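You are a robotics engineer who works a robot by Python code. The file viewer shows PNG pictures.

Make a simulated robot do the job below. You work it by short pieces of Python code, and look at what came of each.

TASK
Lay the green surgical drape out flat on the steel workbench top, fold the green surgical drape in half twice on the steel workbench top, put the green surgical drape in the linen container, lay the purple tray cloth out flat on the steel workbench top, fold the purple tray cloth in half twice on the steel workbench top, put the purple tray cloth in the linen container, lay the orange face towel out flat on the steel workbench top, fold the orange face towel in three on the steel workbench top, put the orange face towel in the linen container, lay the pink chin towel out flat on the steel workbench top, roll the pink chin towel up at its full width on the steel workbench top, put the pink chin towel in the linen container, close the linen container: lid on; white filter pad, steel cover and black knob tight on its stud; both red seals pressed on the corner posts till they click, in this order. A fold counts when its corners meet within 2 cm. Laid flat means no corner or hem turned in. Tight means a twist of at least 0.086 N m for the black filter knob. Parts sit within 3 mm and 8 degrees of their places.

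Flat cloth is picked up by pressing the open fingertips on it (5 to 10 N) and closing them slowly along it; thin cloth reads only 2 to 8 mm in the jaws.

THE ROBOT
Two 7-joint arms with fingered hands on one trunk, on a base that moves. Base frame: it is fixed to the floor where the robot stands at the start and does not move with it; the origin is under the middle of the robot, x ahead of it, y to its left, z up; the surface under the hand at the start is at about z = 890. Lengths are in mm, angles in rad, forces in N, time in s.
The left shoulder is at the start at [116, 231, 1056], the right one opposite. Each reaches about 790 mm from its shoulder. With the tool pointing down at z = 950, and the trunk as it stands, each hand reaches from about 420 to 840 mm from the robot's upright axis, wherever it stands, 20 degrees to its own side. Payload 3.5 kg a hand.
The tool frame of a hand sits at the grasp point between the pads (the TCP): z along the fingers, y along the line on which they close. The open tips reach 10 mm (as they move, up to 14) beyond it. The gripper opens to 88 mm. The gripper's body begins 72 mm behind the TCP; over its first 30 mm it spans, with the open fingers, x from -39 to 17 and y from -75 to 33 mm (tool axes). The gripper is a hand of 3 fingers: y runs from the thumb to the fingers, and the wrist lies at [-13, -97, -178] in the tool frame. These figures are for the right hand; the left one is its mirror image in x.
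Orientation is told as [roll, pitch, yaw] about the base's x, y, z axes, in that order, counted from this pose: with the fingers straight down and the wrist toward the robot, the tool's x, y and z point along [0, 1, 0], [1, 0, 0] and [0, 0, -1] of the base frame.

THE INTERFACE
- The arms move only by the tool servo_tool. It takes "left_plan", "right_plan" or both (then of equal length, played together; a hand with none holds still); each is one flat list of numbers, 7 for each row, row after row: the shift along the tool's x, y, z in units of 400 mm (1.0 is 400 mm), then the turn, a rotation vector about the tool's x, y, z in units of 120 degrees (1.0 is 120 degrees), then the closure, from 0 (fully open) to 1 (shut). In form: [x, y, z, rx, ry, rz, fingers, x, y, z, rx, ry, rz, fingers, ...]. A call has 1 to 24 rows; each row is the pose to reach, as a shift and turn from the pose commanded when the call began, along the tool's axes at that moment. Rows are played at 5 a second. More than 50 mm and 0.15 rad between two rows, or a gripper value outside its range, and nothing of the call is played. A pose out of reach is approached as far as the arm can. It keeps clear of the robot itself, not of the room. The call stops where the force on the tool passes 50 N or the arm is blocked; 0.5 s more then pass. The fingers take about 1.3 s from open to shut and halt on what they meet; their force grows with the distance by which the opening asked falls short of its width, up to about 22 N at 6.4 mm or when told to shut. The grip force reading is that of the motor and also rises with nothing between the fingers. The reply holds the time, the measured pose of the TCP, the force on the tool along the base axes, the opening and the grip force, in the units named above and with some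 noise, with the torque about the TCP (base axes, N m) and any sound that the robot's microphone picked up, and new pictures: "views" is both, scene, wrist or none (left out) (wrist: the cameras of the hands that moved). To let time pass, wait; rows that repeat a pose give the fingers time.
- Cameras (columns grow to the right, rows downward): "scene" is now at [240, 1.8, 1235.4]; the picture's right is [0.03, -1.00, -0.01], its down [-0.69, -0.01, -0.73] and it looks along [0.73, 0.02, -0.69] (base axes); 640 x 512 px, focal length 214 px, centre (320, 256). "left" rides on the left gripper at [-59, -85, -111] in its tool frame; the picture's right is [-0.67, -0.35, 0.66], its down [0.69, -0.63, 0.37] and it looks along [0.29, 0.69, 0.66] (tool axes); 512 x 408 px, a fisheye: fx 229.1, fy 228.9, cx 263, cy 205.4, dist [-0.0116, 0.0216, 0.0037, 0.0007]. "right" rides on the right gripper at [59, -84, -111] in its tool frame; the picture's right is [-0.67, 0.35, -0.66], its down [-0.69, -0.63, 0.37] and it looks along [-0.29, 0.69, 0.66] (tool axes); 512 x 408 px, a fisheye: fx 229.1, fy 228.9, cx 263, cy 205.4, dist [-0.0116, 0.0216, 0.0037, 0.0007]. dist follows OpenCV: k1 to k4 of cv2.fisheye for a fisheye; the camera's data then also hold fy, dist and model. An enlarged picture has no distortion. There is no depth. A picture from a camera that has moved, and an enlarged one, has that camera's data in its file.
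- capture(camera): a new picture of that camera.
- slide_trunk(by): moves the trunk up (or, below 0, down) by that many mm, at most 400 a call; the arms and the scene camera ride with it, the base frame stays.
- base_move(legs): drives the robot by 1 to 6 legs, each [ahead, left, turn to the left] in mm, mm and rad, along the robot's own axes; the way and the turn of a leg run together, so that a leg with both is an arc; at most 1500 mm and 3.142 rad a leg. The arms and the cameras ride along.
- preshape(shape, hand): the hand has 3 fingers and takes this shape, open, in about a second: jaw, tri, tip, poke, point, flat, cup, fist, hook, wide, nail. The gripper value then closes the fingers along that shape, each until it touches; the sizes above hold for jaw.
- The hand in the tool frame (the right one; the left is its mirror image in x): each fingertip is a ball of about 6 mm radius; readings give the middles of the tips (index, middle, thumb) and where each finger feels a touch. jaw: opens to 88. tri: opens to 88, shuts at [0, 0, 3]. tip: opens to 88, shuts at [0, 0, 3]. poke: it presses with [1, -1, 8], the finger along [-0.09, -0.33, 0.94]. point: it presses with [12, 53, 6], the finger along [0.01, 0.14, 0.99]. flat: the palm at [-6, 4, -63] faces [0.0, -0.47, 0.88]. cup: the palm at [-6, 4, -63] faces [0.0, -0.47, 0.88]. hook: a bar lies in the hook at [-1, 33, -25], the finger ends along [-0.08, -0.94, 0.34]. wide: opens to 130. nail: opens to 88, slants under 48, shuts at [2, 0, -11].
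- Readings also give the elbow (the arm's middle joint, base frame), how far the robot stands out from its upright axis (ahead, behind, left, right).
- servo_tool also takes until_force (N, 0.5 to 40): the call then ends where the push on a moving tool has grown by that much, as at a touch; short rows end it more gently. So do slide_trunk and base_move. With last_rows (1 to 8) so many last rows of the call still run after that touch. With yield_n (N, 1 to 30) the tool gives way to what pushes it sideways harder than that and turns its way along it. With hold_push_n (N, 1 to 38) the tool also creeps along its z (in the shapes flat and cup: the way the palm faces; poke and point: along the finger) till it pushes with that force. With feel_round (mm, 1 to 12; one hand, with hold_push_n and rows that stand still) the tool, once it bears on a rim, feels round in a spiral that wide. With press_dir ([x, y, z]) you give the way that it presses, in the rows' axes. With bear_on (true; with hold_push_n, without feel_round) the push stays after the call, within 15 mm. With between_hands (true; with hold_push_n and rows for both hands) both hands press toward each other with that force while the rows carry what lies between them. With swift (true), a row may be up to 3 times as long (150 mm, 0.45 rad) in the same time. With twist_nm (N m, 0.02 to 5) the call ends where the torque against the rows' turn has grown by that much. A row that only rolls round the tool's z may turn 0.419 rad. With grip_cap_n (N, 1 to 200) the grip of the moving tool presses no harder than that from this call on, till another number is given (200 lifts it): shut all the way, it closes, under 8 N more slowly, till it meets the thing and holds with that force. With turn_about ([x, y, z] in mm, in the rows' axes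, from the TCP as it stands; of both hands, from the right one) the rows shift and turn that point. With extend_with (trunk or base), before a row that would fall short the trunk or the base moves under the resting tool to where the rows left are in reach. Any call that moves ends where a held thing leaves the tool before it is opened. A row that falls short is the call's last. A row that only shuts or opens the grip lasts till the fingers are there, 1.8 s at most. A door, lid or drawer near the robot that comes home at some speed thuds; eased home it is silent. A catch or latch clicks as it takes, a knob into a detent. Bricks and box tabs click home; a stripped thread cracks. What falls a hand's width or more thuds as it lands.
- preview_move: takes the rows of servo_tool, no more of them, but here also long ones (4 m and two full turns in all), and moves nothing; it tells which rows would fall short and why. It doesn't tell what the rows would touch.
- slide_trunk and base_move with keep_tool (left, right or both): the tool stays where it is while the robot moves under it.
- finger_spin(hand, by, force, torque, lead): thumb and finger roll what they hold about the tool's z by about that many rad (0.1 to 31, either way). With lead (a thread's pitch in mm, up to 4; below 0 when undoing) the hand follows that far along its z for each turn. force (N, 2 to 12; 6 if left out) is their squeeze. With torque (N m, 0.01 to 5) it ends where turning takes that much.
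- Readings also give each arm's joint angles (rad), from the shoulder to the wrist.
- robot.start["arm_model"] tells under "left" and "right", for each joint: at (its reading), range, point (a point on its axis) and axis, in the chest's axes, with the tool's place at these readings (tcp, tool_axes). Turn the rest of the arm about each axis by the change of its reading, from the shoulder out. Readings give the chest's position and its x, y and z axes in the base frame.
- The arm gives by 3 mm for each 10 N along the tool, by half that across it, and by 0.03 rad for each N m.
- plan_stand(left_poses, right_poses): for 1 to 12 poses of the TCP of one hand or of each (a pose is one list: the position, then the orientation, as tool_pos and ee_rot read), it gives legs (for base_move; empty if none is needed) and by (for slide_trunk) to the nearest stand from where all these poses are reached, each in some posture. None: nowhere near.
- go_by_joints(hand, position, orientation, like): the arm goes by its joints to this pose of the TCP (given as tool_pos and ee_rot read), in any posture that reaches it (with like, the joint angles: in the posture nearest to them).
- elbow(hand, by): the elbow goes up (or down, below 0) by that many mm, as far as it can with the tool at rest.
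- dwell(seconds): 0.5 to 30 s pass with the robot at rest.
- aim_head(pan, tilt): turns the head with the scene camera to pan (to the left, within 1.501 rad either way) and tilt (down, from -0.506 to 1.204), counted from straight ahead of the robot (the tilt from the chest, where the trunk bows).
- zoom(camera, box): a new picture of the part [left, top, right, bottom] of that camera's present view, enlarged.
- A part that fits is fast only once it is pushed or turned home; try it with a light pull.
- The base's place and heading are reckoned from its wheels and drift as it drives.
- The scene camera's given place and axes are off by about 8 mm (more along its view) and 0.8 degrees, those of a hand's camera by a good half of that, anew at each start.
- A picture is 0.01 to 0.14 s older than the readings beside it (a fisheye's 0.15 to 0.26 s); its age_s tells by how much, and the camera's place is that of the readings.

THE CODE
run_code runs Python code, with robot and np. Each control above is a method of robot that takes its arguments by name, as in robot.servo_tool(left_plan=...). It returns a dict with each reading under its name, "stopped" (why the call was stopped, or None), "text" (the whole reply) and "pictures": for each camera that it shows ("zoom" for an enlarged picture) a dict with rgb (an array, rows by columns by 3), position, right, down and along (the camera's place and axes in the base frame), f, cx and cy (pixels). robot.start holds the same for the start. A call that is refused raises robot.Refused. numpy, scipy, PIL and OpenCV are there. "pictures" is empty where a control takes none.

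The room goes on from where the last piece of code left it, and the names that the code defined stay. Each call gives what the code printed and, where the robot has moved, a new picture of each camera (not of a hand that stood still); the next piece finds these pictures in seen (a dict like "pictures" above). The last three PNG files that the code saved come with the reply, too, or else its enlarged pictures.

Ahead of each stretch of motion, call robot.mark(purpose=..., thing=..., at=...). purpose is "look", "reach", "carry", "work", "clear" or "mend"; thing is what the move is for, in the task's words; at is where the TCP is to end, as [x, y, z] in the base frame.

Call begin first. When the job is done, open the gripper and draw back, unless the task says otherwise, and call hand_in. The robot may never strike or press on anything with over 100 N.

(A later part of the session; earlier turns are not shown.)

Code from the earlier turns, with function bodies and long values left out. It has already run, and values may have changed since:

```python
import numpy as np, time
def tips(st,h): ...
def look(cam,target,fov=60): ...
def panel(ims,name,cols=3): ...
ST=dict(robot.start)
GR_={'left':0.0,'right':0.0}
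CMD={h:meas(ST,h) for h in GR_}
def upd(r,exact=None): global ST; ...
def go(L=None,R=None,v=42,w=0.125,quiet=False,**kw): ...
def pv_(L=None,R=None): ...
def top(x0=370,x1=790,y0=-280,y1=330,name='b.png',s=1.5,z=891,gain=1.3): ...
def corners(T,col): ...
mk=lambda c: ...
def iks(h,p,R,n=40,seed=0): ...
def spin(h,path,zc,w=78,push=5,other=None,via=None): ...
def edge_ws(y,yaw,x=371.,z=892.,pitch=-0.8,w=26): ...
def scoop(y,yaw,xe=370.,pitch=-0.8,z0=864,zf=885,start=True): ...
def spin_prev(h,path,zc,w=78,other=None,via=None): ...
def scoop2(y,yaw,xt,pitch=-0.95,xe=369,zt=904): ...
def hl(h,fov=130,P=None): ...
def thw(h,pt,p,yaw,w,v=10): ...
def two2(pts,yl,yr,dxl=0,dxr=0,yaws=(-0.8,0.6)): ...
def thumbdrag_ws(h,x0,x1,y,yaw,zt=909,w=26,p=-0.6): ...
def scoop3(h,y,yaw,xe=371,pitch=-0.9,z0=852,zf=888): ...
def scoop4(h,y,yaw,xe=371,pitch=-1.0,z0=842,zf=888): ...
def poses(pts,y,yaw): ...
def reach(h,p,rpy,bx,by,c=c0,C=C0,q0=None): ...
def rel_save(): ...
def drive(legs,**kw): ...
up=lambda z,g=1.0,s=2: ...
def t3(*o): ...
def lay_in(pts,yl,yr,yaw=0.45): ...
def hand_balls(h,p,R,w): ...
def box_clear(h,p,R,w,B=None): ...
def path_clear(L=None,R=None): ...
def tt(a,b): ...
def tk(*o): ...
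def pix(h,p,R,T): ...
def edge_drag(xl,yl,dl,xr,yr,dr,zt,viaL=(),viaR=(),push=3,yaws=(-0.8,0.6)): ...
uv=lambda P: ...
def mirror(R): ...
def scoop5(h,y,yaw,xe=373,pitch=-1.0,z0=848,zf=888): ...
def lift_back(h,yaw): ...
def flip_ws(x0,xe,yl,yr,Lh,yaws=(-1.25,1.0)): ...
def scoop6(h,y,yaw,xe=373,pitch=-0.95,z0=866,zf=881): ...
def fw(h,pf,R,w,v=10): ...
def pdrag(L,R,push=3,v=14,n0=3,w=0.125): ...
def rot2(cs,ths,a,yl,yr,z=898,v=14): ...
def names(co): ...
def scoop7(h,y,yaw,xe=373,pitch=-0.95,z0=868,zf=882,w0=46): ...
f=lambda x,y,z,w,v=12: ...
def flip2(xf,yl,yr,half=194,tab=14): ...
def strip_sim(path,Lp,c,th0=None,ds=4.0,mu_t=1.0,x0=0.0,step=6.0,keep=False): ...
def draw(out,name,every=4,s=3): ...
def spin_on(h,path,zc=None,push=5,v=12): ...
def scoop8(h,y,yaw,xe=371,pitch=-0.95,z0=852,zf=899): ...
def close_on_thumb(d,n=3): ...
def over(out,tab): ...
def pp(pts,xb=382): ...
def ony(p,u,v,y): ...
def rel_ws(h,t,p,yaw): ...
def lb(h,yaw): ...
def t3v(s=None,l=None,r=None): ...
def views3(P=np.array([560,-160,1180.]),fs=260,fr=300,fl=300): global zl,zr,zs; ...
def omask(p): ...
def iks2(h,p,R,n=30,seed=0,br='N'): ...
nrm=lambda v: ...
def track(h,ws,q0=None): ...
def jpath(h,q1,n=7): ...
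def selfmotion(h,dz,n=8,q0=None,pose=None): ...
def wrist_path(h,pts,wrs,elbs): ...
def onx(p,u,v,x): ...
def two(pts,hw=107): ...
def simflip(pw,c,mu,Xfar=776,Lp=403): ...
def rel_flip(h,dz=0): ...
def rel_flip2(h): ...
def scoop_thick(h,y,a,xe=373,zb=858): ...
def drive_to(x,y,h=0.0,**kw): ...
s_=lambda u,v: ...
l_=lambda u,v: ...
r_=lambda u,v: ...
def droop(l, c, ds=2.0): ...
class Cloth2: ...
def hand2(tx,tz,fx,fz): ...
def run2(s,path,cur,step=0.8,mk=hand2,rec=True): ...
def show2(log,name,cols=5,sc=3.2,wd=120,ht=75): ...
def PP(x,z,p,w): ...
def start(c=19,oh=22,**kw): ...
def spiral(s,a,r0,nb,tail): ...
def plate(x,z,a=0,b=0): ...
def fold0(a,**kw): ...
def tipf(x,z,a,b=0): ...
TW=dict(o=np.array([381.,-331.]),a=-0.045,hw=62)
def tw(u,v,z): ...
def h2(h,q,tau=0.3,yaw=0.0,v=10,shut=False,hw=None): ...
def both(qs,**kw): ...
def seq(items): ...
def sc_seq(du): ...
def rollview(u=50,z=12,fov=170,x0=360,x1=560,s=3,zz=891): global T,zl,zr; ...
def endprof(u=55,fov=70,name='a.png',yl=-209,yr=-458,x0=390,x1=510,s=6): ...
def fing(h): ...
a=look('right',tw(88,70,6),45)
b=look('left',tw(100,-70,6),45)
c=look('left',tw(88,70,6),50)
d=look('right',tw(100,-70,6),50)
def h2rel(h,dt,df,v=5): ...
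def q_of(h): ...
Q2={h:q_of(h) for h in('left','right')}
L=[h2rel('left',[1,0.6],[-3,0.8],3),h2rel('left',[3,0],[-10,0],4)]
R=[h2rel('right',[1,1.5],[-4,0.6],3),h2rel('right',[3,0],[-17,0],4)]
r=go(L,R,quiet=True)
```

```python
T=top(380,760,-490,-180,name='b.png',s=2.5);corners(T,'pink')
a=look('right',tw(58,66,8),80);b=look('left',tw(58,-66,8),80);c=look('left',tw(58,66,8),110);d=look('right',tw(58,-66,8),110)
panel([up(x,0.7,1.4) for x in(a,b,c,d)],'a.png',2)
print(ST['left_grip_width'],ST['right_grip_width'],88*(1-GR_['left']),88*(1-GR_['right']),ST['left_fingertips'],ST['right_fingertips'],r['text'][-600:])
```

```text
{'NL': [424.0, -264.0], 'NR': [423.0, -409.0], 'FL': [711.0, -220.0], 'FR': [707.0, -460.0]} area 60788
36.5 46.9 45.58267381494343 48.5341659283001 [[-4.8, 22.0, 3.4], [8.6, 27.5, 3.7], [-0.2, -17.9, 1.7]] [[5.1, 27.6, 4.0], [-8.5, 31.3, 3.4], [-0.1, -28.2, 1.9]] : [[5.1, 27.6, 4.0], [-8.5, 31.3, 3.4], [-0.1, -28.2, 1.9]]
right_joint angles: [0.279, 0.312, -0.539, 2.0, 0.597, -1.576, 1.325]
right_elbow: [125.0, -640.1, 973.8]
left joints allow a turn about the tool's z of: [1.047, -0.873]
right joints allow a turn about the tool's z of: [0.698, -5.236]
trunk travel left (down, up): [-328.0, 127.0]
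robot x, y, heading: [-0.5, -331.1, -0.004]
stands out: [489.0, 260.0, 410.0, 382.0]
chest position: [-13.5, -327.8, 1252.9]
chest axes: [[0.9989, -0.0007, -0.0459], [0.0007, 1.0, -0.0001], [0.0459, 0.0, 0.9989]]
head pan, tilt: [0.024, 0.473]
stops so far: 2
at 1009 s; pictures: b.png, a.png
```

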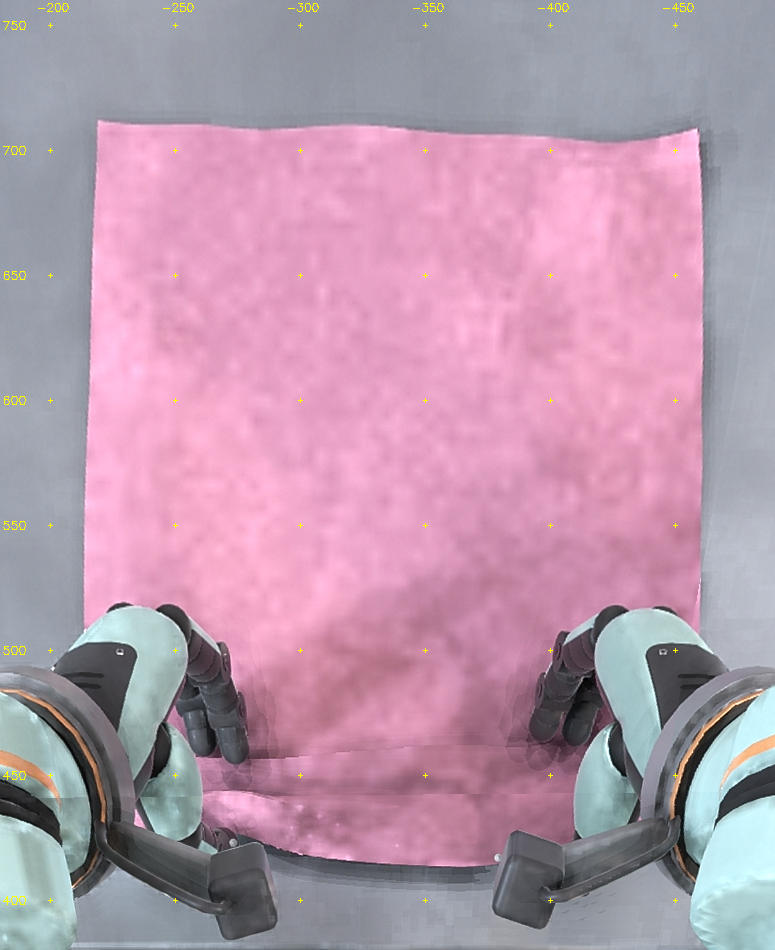

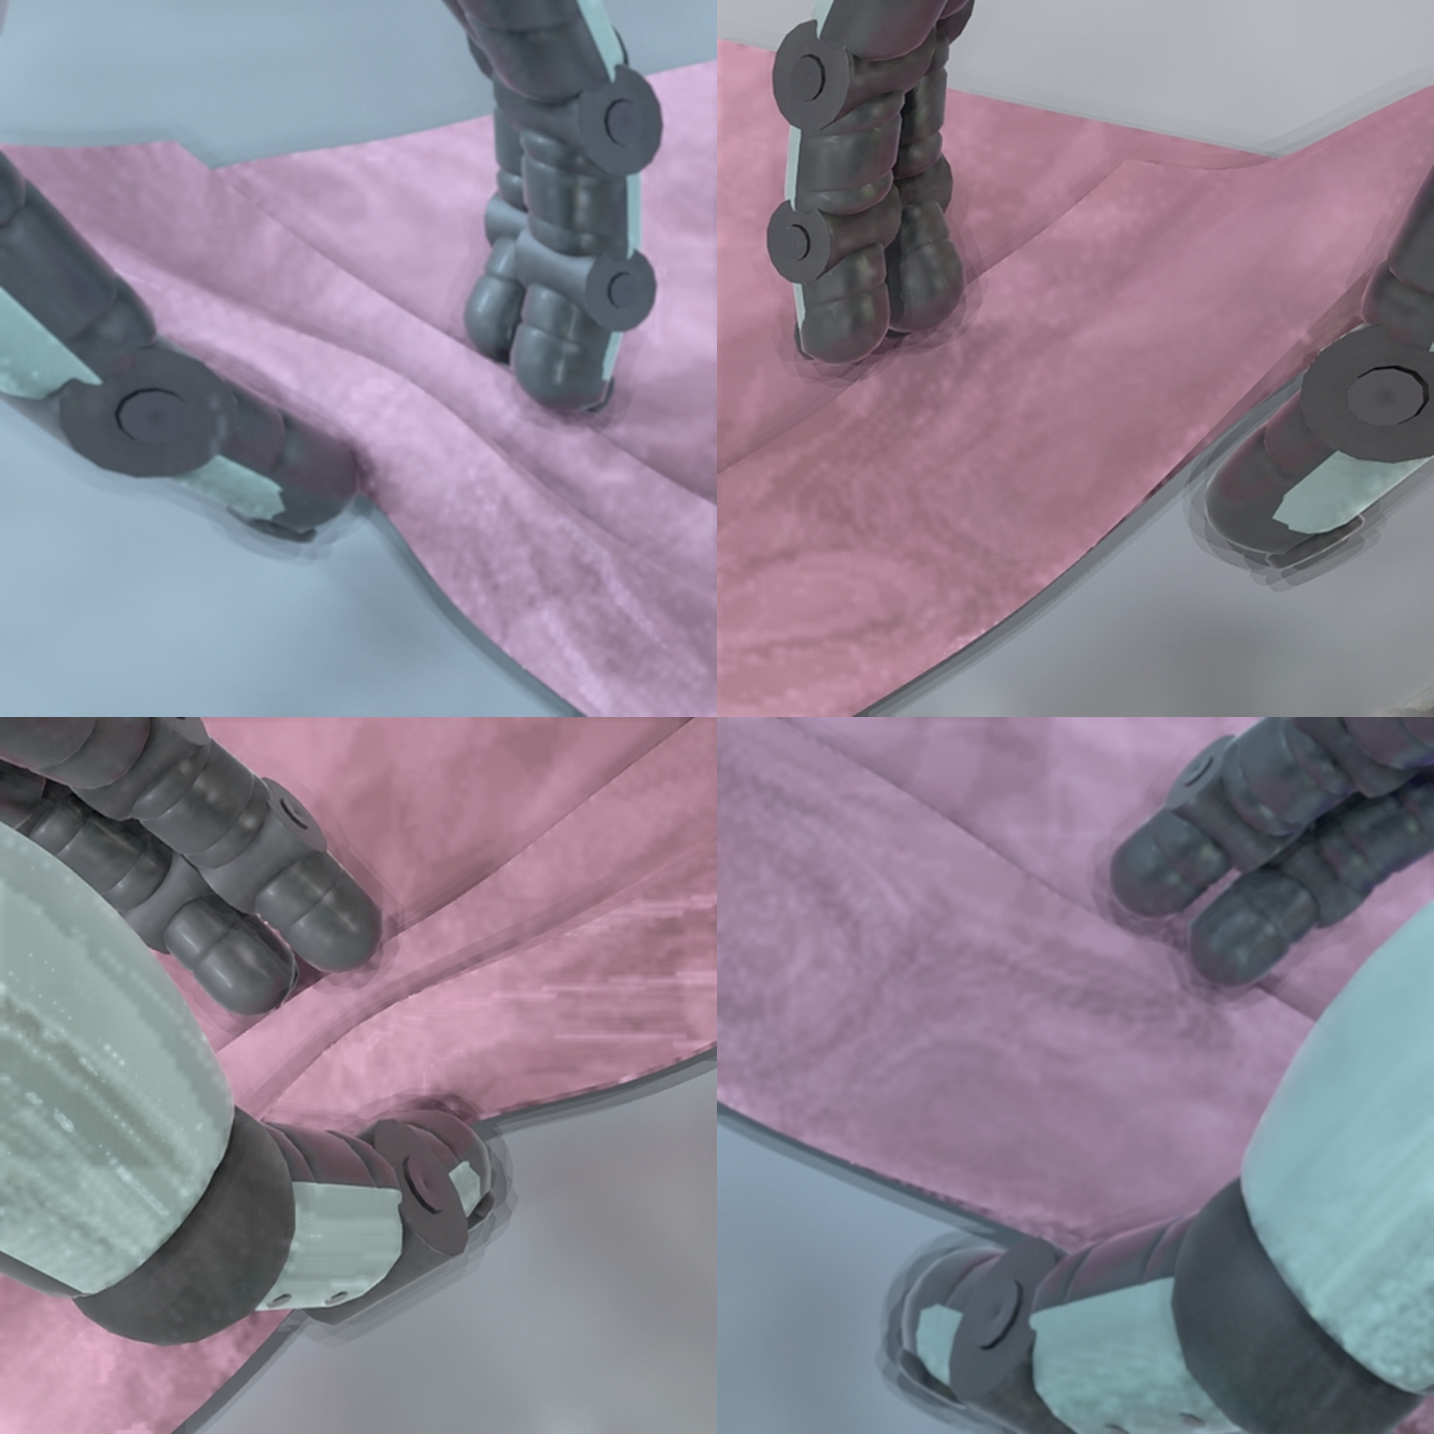

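```python
L=[h2rel('left',[-11,0.5],[-11,0.5],4)];R=[h2rel('right',[-17,-0.3],[-17,-0.3],4)]
r=go(L,R,quiet=True)
for h in('left','right'): print(h,fing(h).tolist(),ST[h+'_force'],ST[h+'_grip_width'])
rollview(u=45)
```

```text
left joints allow a turn about the tool's z of: [1.047, -0.873] | right joints allow a turn about the tool's z of: [0.698, -5.236] | stops so far: 2 | stopped in row 6 (left hand): the held thing left the tool; the commanded pose is now the measured one
left [422.8, -269.2, 903.0] [-0.301, -0.051, -0.021] F [-0.2, 0.6, 0.9] w 43.2 gf 0.0 elb [142.0, 9.0, 989.0] q [0.34, 0.42, -0.67, 2.02, 0.6, -1.52, 1.44] 
right [416.8, -399.2, 904.1] [0.298, -0.031, -0.027] F [0.7, -0.4, 0.5] w 48.5 gf 0.0 elb [109.0, -642.0, 972.0] q [0.24, 0.31, -0.55, 2.05, 0.58, -1.6, 1.34] 
left [[68.6, 59.1, 14.4], [68.1, 71.9, 9.3], [11.1, 63.5, 9.5]] [-0.2, 0.6, 0.9] 43.2
right [[67.3, -59.2, 13.3], [67.8, -73.1, 10.9], [6.1, -64.6, 11.4]] [0.7, -0.4, 0.5] 48.5
at 1011 s; pictures: scene, right, left, a.png, b.png
```

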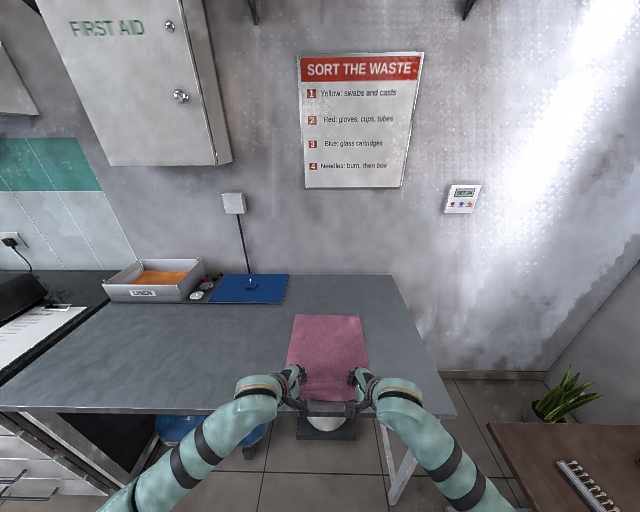

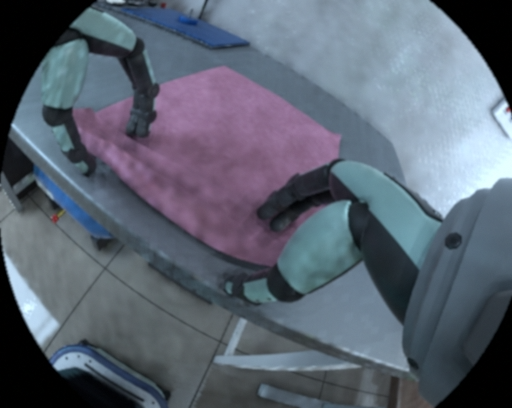

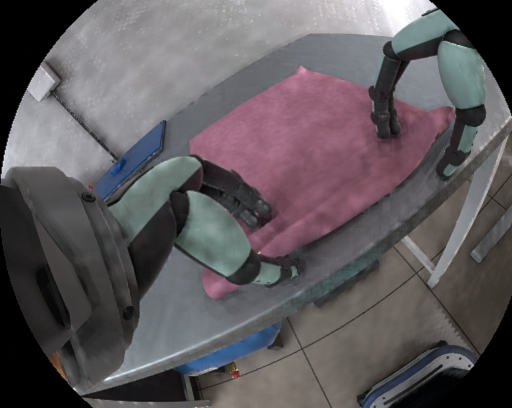

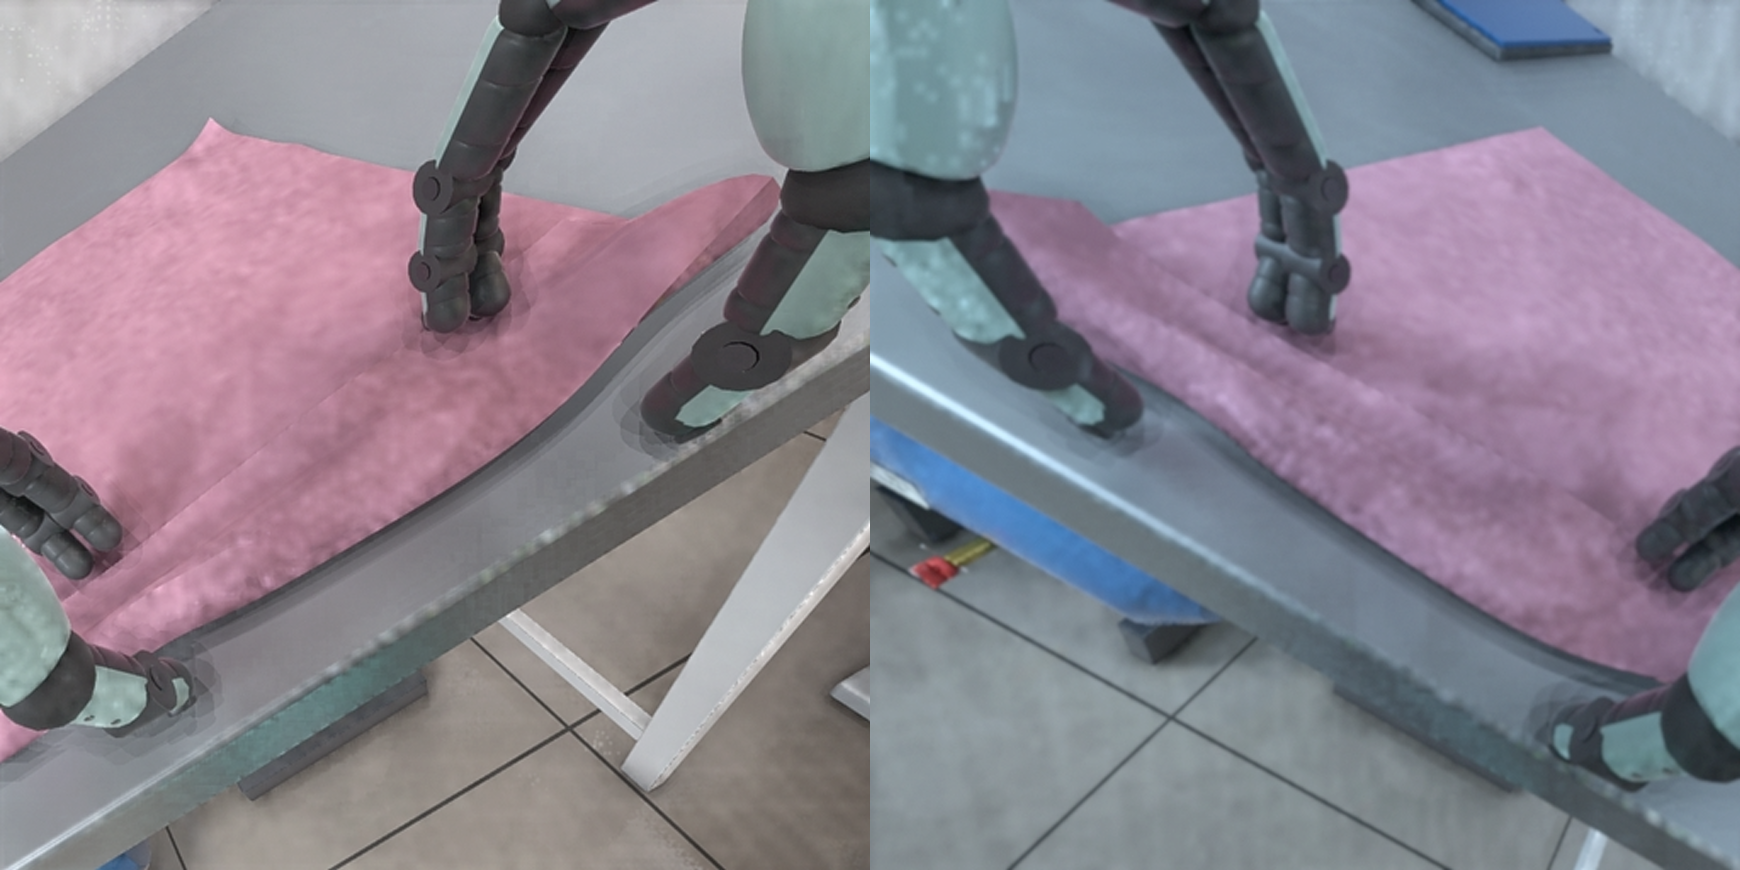

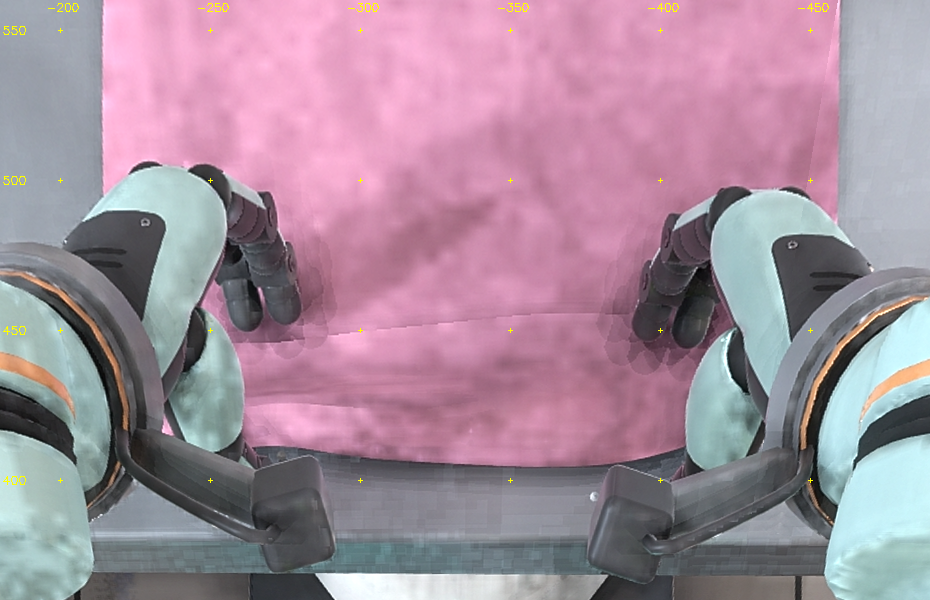

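```python
T=top(380,760,-490,-180,name='b.png',s=2.5);corners(T,'pink')
a=look('right',tw(45,90,8),90);b=look('left',tw(45,-90,8),90);c=look('left',tw(45,100,8),130);d=look('right',tw(45,-100,8),130)
panel([up(x,0.7,1.4) for x in(a,b,c,d)],'a.png',2)
```

```text
{'NL': [409.0, -263.0], 'NR': [411.0, -409.0], 'FL': [710.0, -220.0], 'FR': [707.0, -460.0]} area 63820
at 1011 s; pictures: b.png, a.png
```

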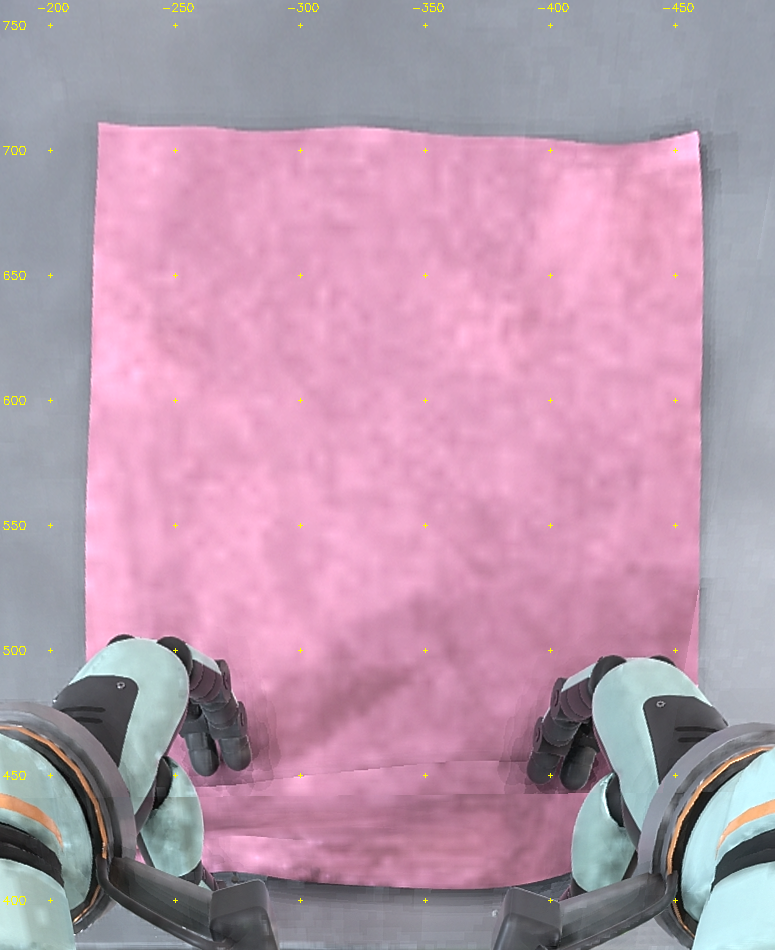

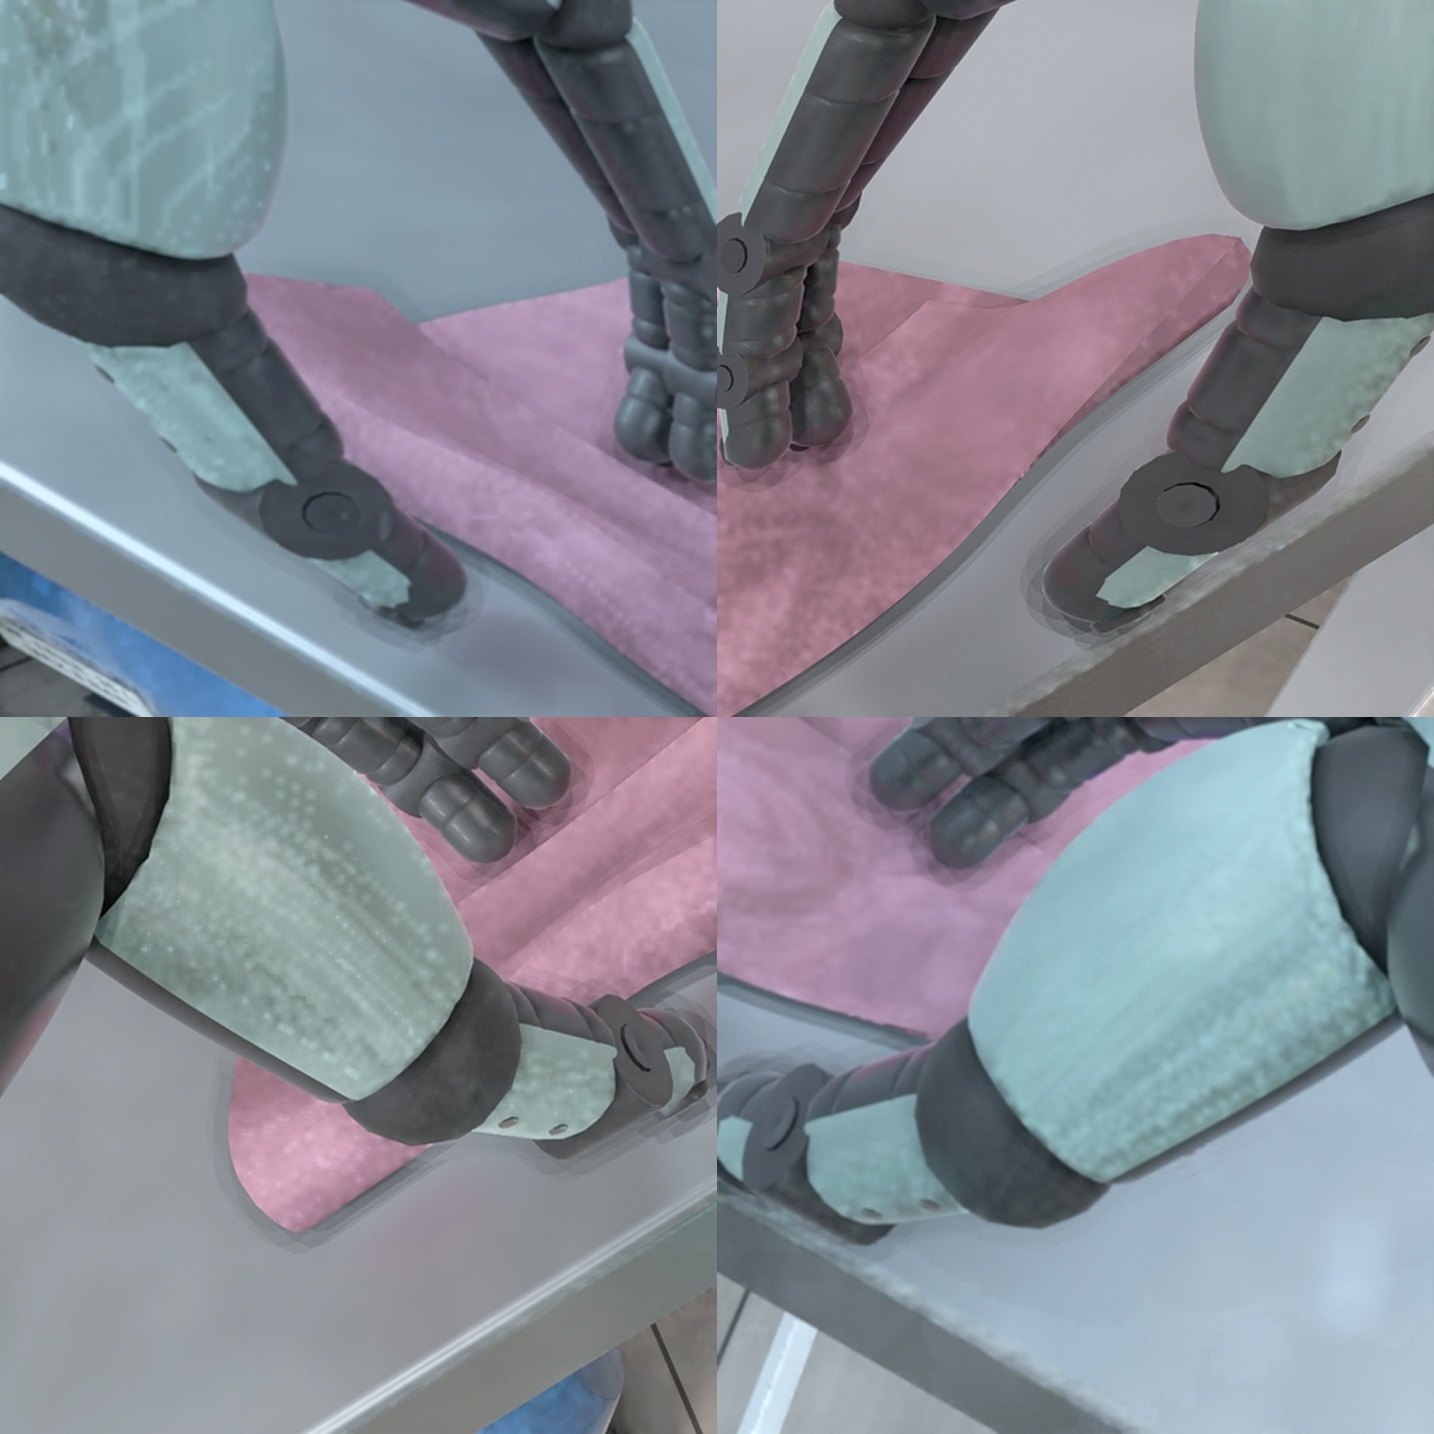

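```python
Q2={h:q_of(h) for h in('left','right')};print(Q2)
robot.mark(purpose='work',thing='pink chin towel',at=[float(v) for v in CMD['right'][0]])
R=[h2rel('right',[2,5],[2,5],6),h2rel('right',[16,0],[18,0],8),h2rel('right',[0,-6.2],[0,-6.5],4)]
R[0]['g']=R[1]['g']=R[2]['g']=None
r=go(None,R,quiet=True);print(fing('right').tolist(),ST['right_force'],ST['right_grip_width'])
```

```text
{'left': array([11.2,  9.9, 69.2, 12.9]), 'right': array([ 6.6, 11.6, 67.6, 13.5])}
[[85.5, -59.2, 13.2], [86.0, -73.1, 10.7], [24.3, -64.6, 11.2]] [-0.1, 0.4, 0.4] 48.5
at 1013 s; pictures: scene, right
```

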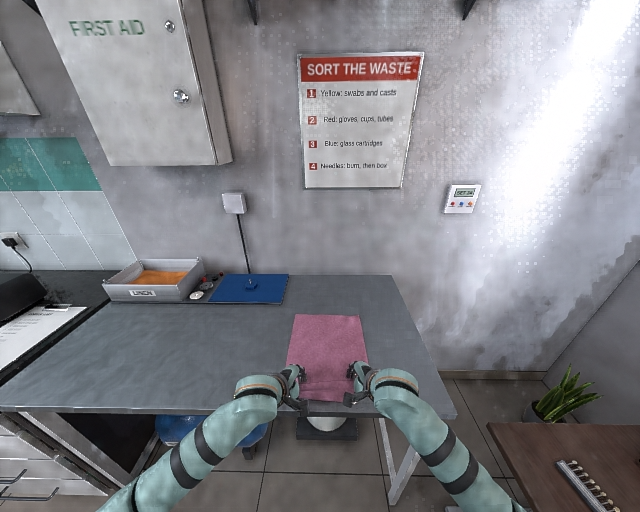

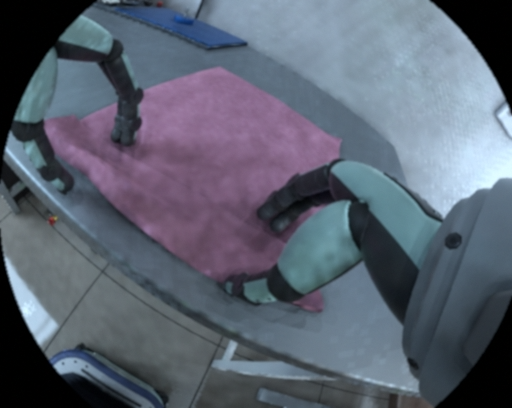

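```python
R=[h2rel('right',[0,-1.2],[0,-1.3],1.5),h2rel('right',[-8,-0.2],[-8,-0.2],3),h2rel('right',[-11,0],[-11,0],3)]
for a in R: a['g']=None
r=go(None,R,quiet=True);print(fing('right').tolist(),ST['right_force'],ST['right_grip_width'])
rollview(u=45)
```

```text
[[65.9, -58.3, 11.8], [66.4, -72.2, 9.4], [4.7, -63.8, 10.1]] [0.3, -0.3, 3.7] 48.4
at 1015 s; pictures: scene, right, a.png, b.png
```

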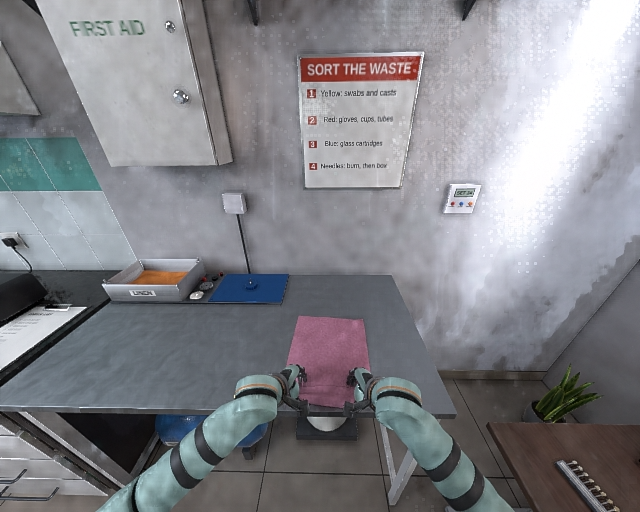

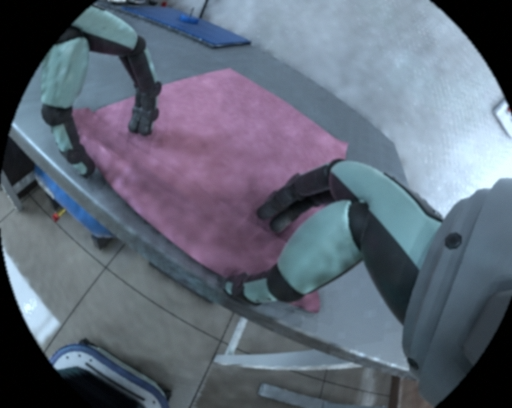

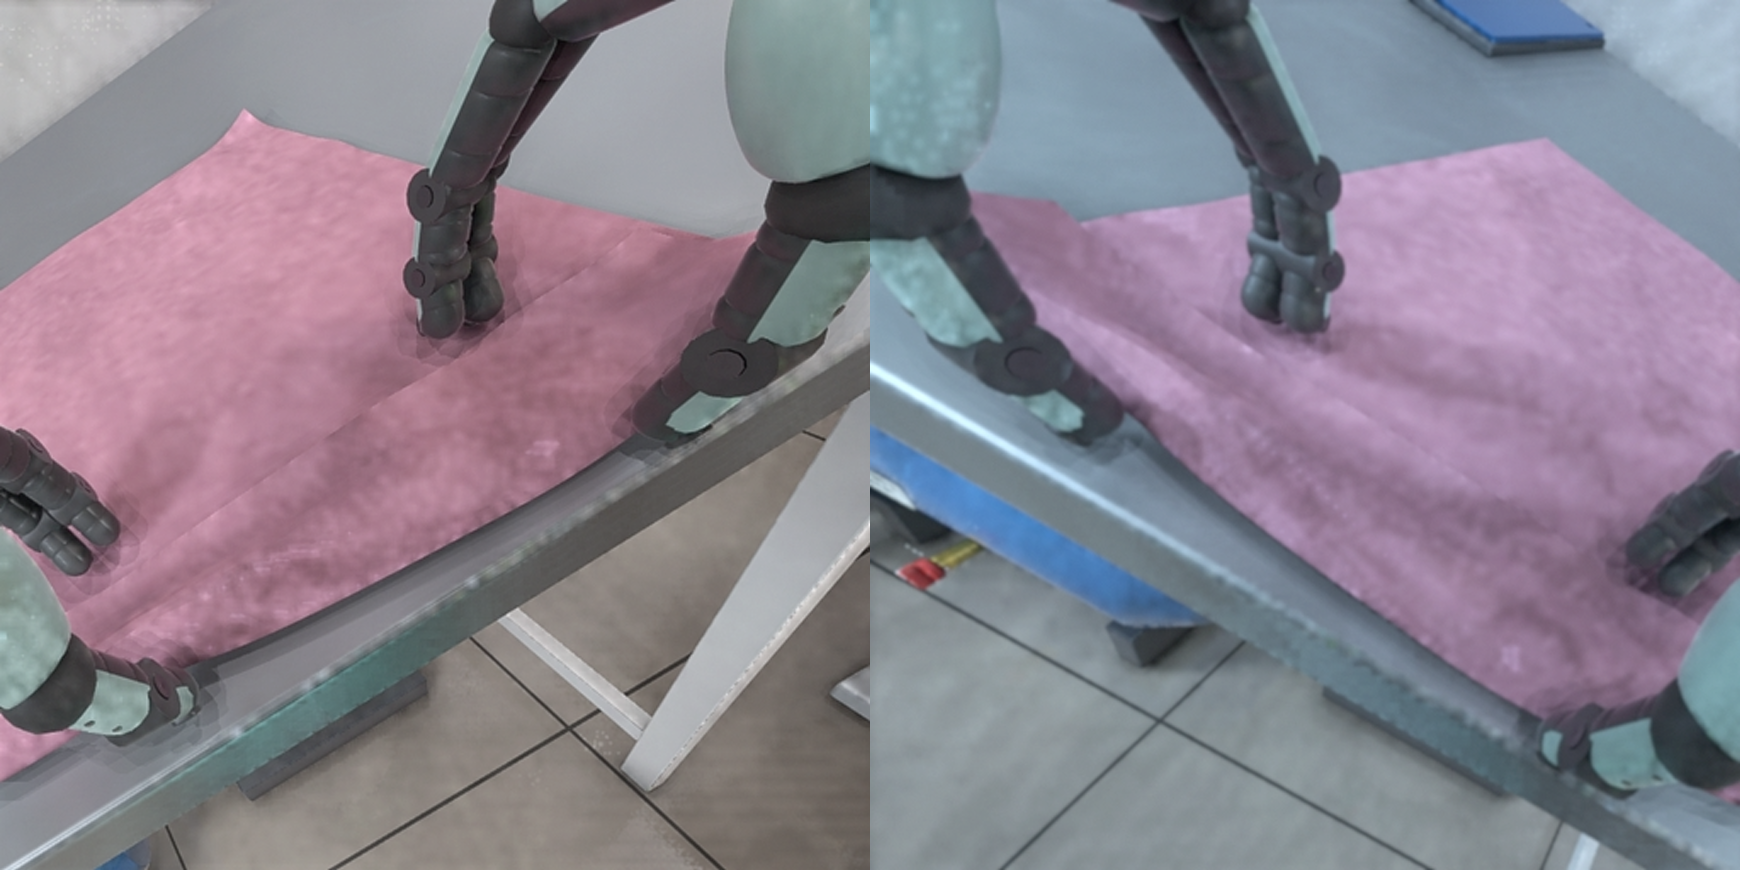

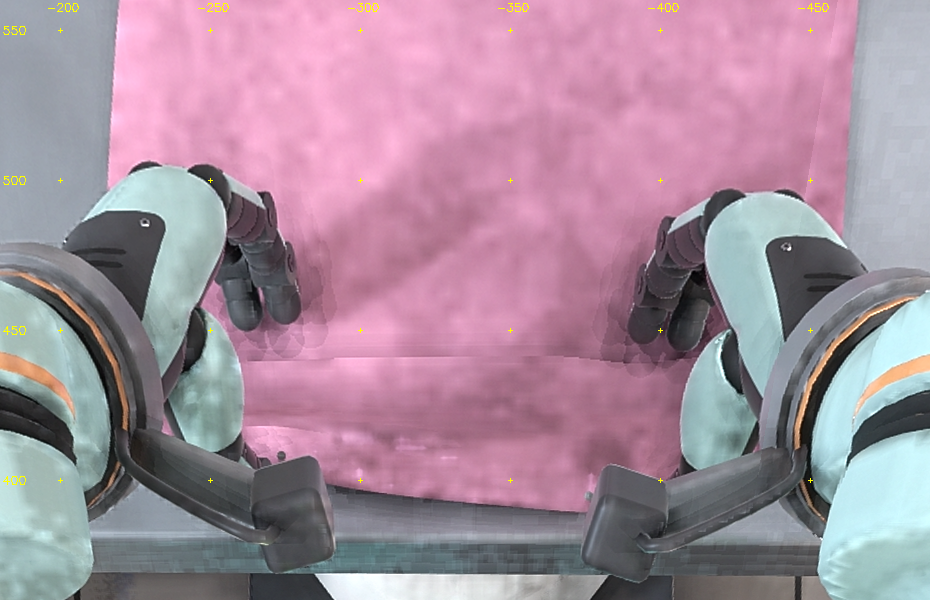

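```python
print(fing('left'),fing('right'))
zl=look('left',tw(45,0,12),230);zr=look('right',tw(45,0,12),230)
panel([up(zl,0.8,1.7),up(zr,0.8,1.7)],'a.png',2)
T=top(360,790,-500,-170,name='b.png',s=2.5,z=891)
endprof(u=45,name='c.png',x0=370,x1=490)
```

```text
[[68.4 59.9 14.8]
 [69.7 72.3 10. ]
 [11.1 63.5  9.5]] [[ 65.9 -58.3  11.8]
 [ 66.4 -72.2   9.4]
 [  4.7 -63.8  10.1]]
at 1015 s; pictures: a.png, b.png, c.png
```

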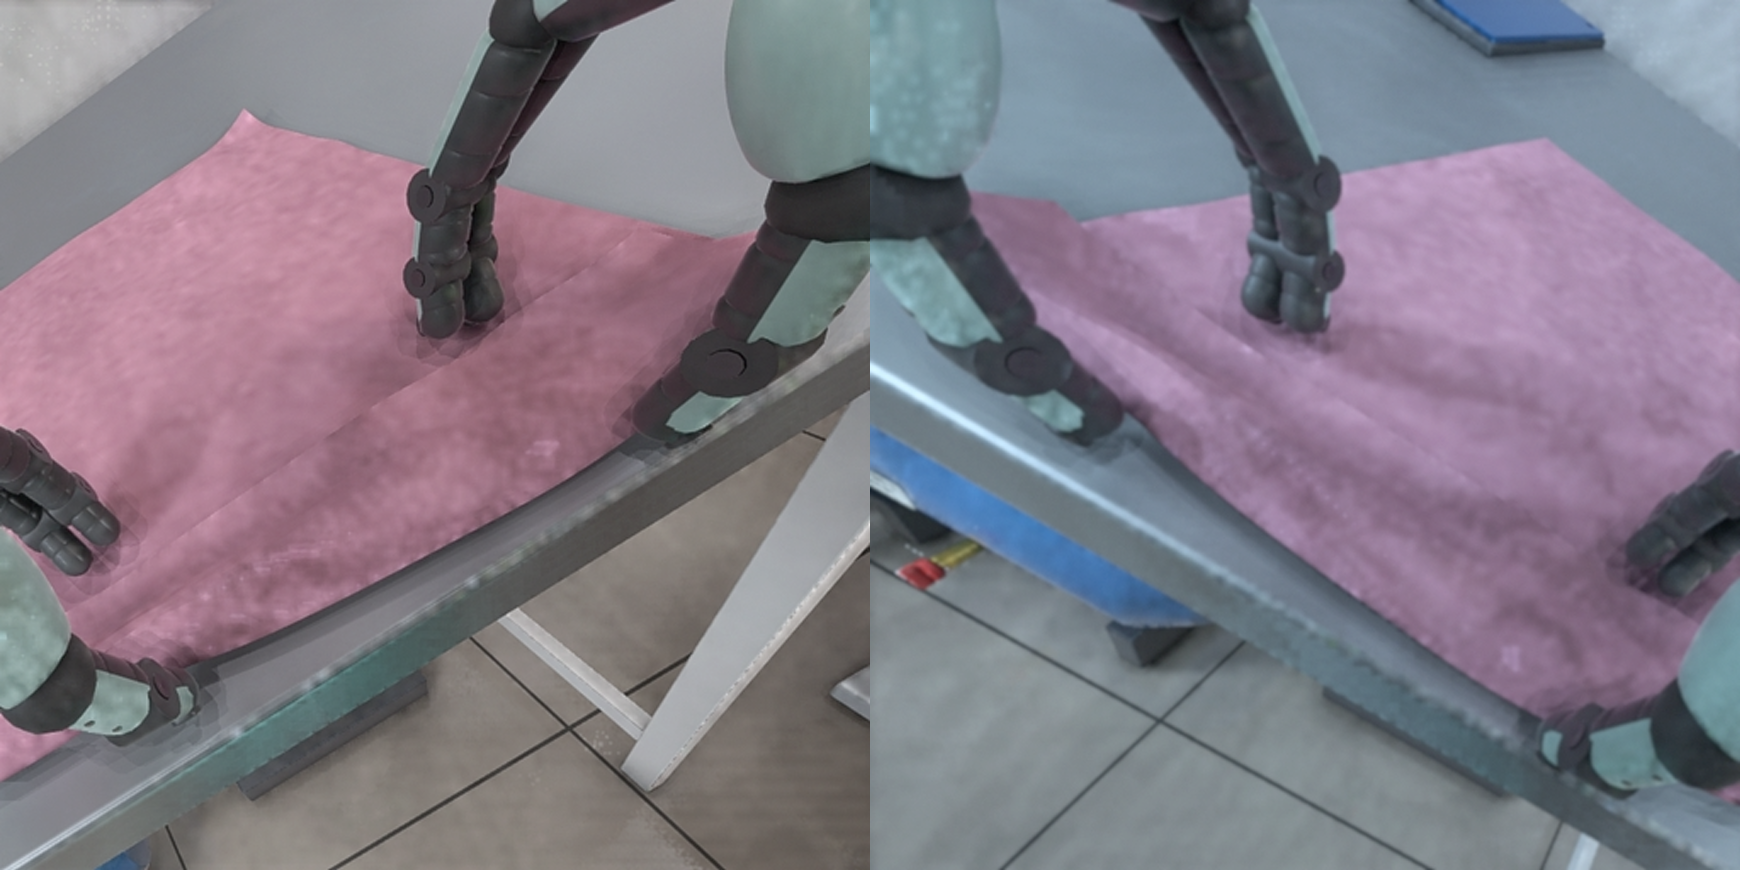

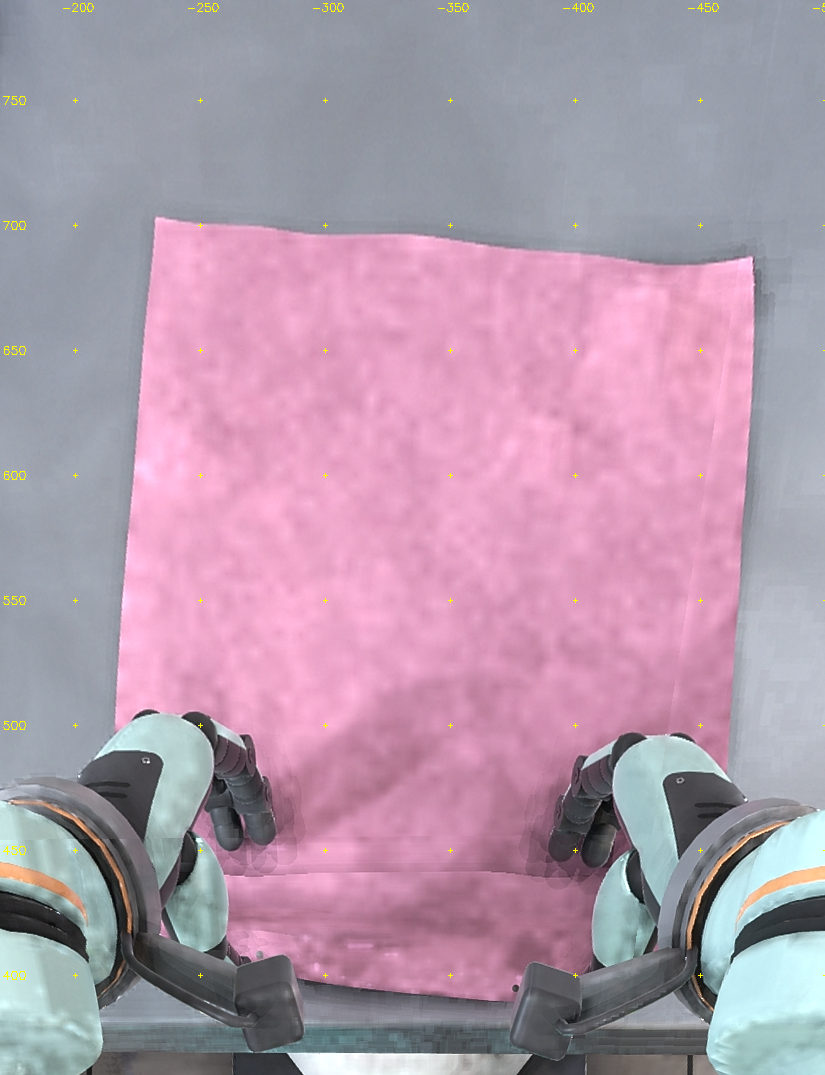

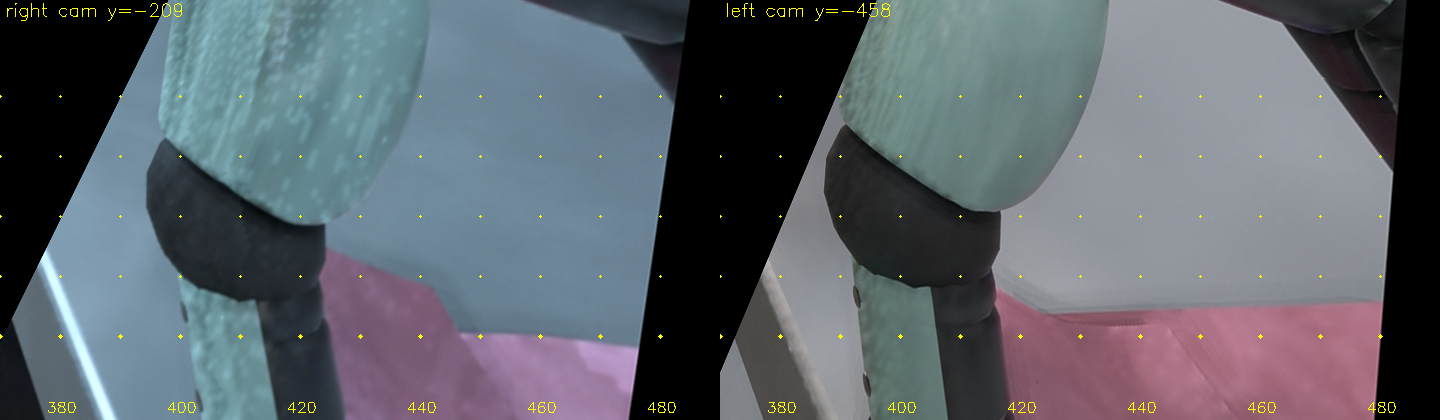

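```python
TW.update(o=np.array([381.,-329.5]),a=-0.07)
print(fing('left'),fing('right'),q_of('left'),q_of('right'))
robot.mark(purpose='work',thing='pink chin towel',at=tw(28,0,12).round().tolist())
L=[h2('left',q,v=v_) for q,v_ in (([7,9.5,64,25],12),([6,8,38,23],14),([6,7.5,34,15],6))]
R=[h2('right',q,v=v_) for q,v_ in (([6,9.5,68,25],12),([4,8,37,23],14),([4,7.5,32,15],6))]
r=go(L,R)
print(fing('left'),fing('right'))
rollview(u=30,x0=360,x1=520)
```

```text
[[65.8 59.5 14.8]
 [66.5 72.  10. ]
 [ 8.4 60.5  9.5]] [[ 68.8 -58.6  11.8]
 [ 70.  -72.5   9.4]
 [  7.9 -67.   10.1]] [ 8.4  9.9 66.4 12.9] [ 9.9  9.  70.8 10.4]
left joints allow a turn about the tool's z of: [4.189, -0.873] | right joints allow a turn about the tool's z of: [0.524, -4.189] | stops so far: 2
left [403.9, -267.3, 904.0] [-0.302, -0.262, -0.071] F [0.0, 0.5, 0.0] w 21.3 gf 13.0 elb [103.0, 30.0, 985.0] q [0.22, 0.49, -0.74, 2.11, 0.28, -1.26, 1.38] 
right [391.9, -395.1, 902.6] [0.297, -0.265, -0.067] F [-0.1, -0.8, 0.0] w 19.0 gf 12.2 elb [60.0, -652.0, 963.0] q [0.08, 0.34, -0.69, 2.15, 0.13, -1.35, 1.38] 
[[33.8 57.9 17.5]
 [33.3 72.  13.1]
 [ 5.1 62.4 10.2]] [[ 27.6 -59.7  15.1]
 [ 30.9 -72.5  11.9]
 [  2.  -63.2   8.1]]
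at 1018 s; pictures: scene, right, left, a.png, b.png
```

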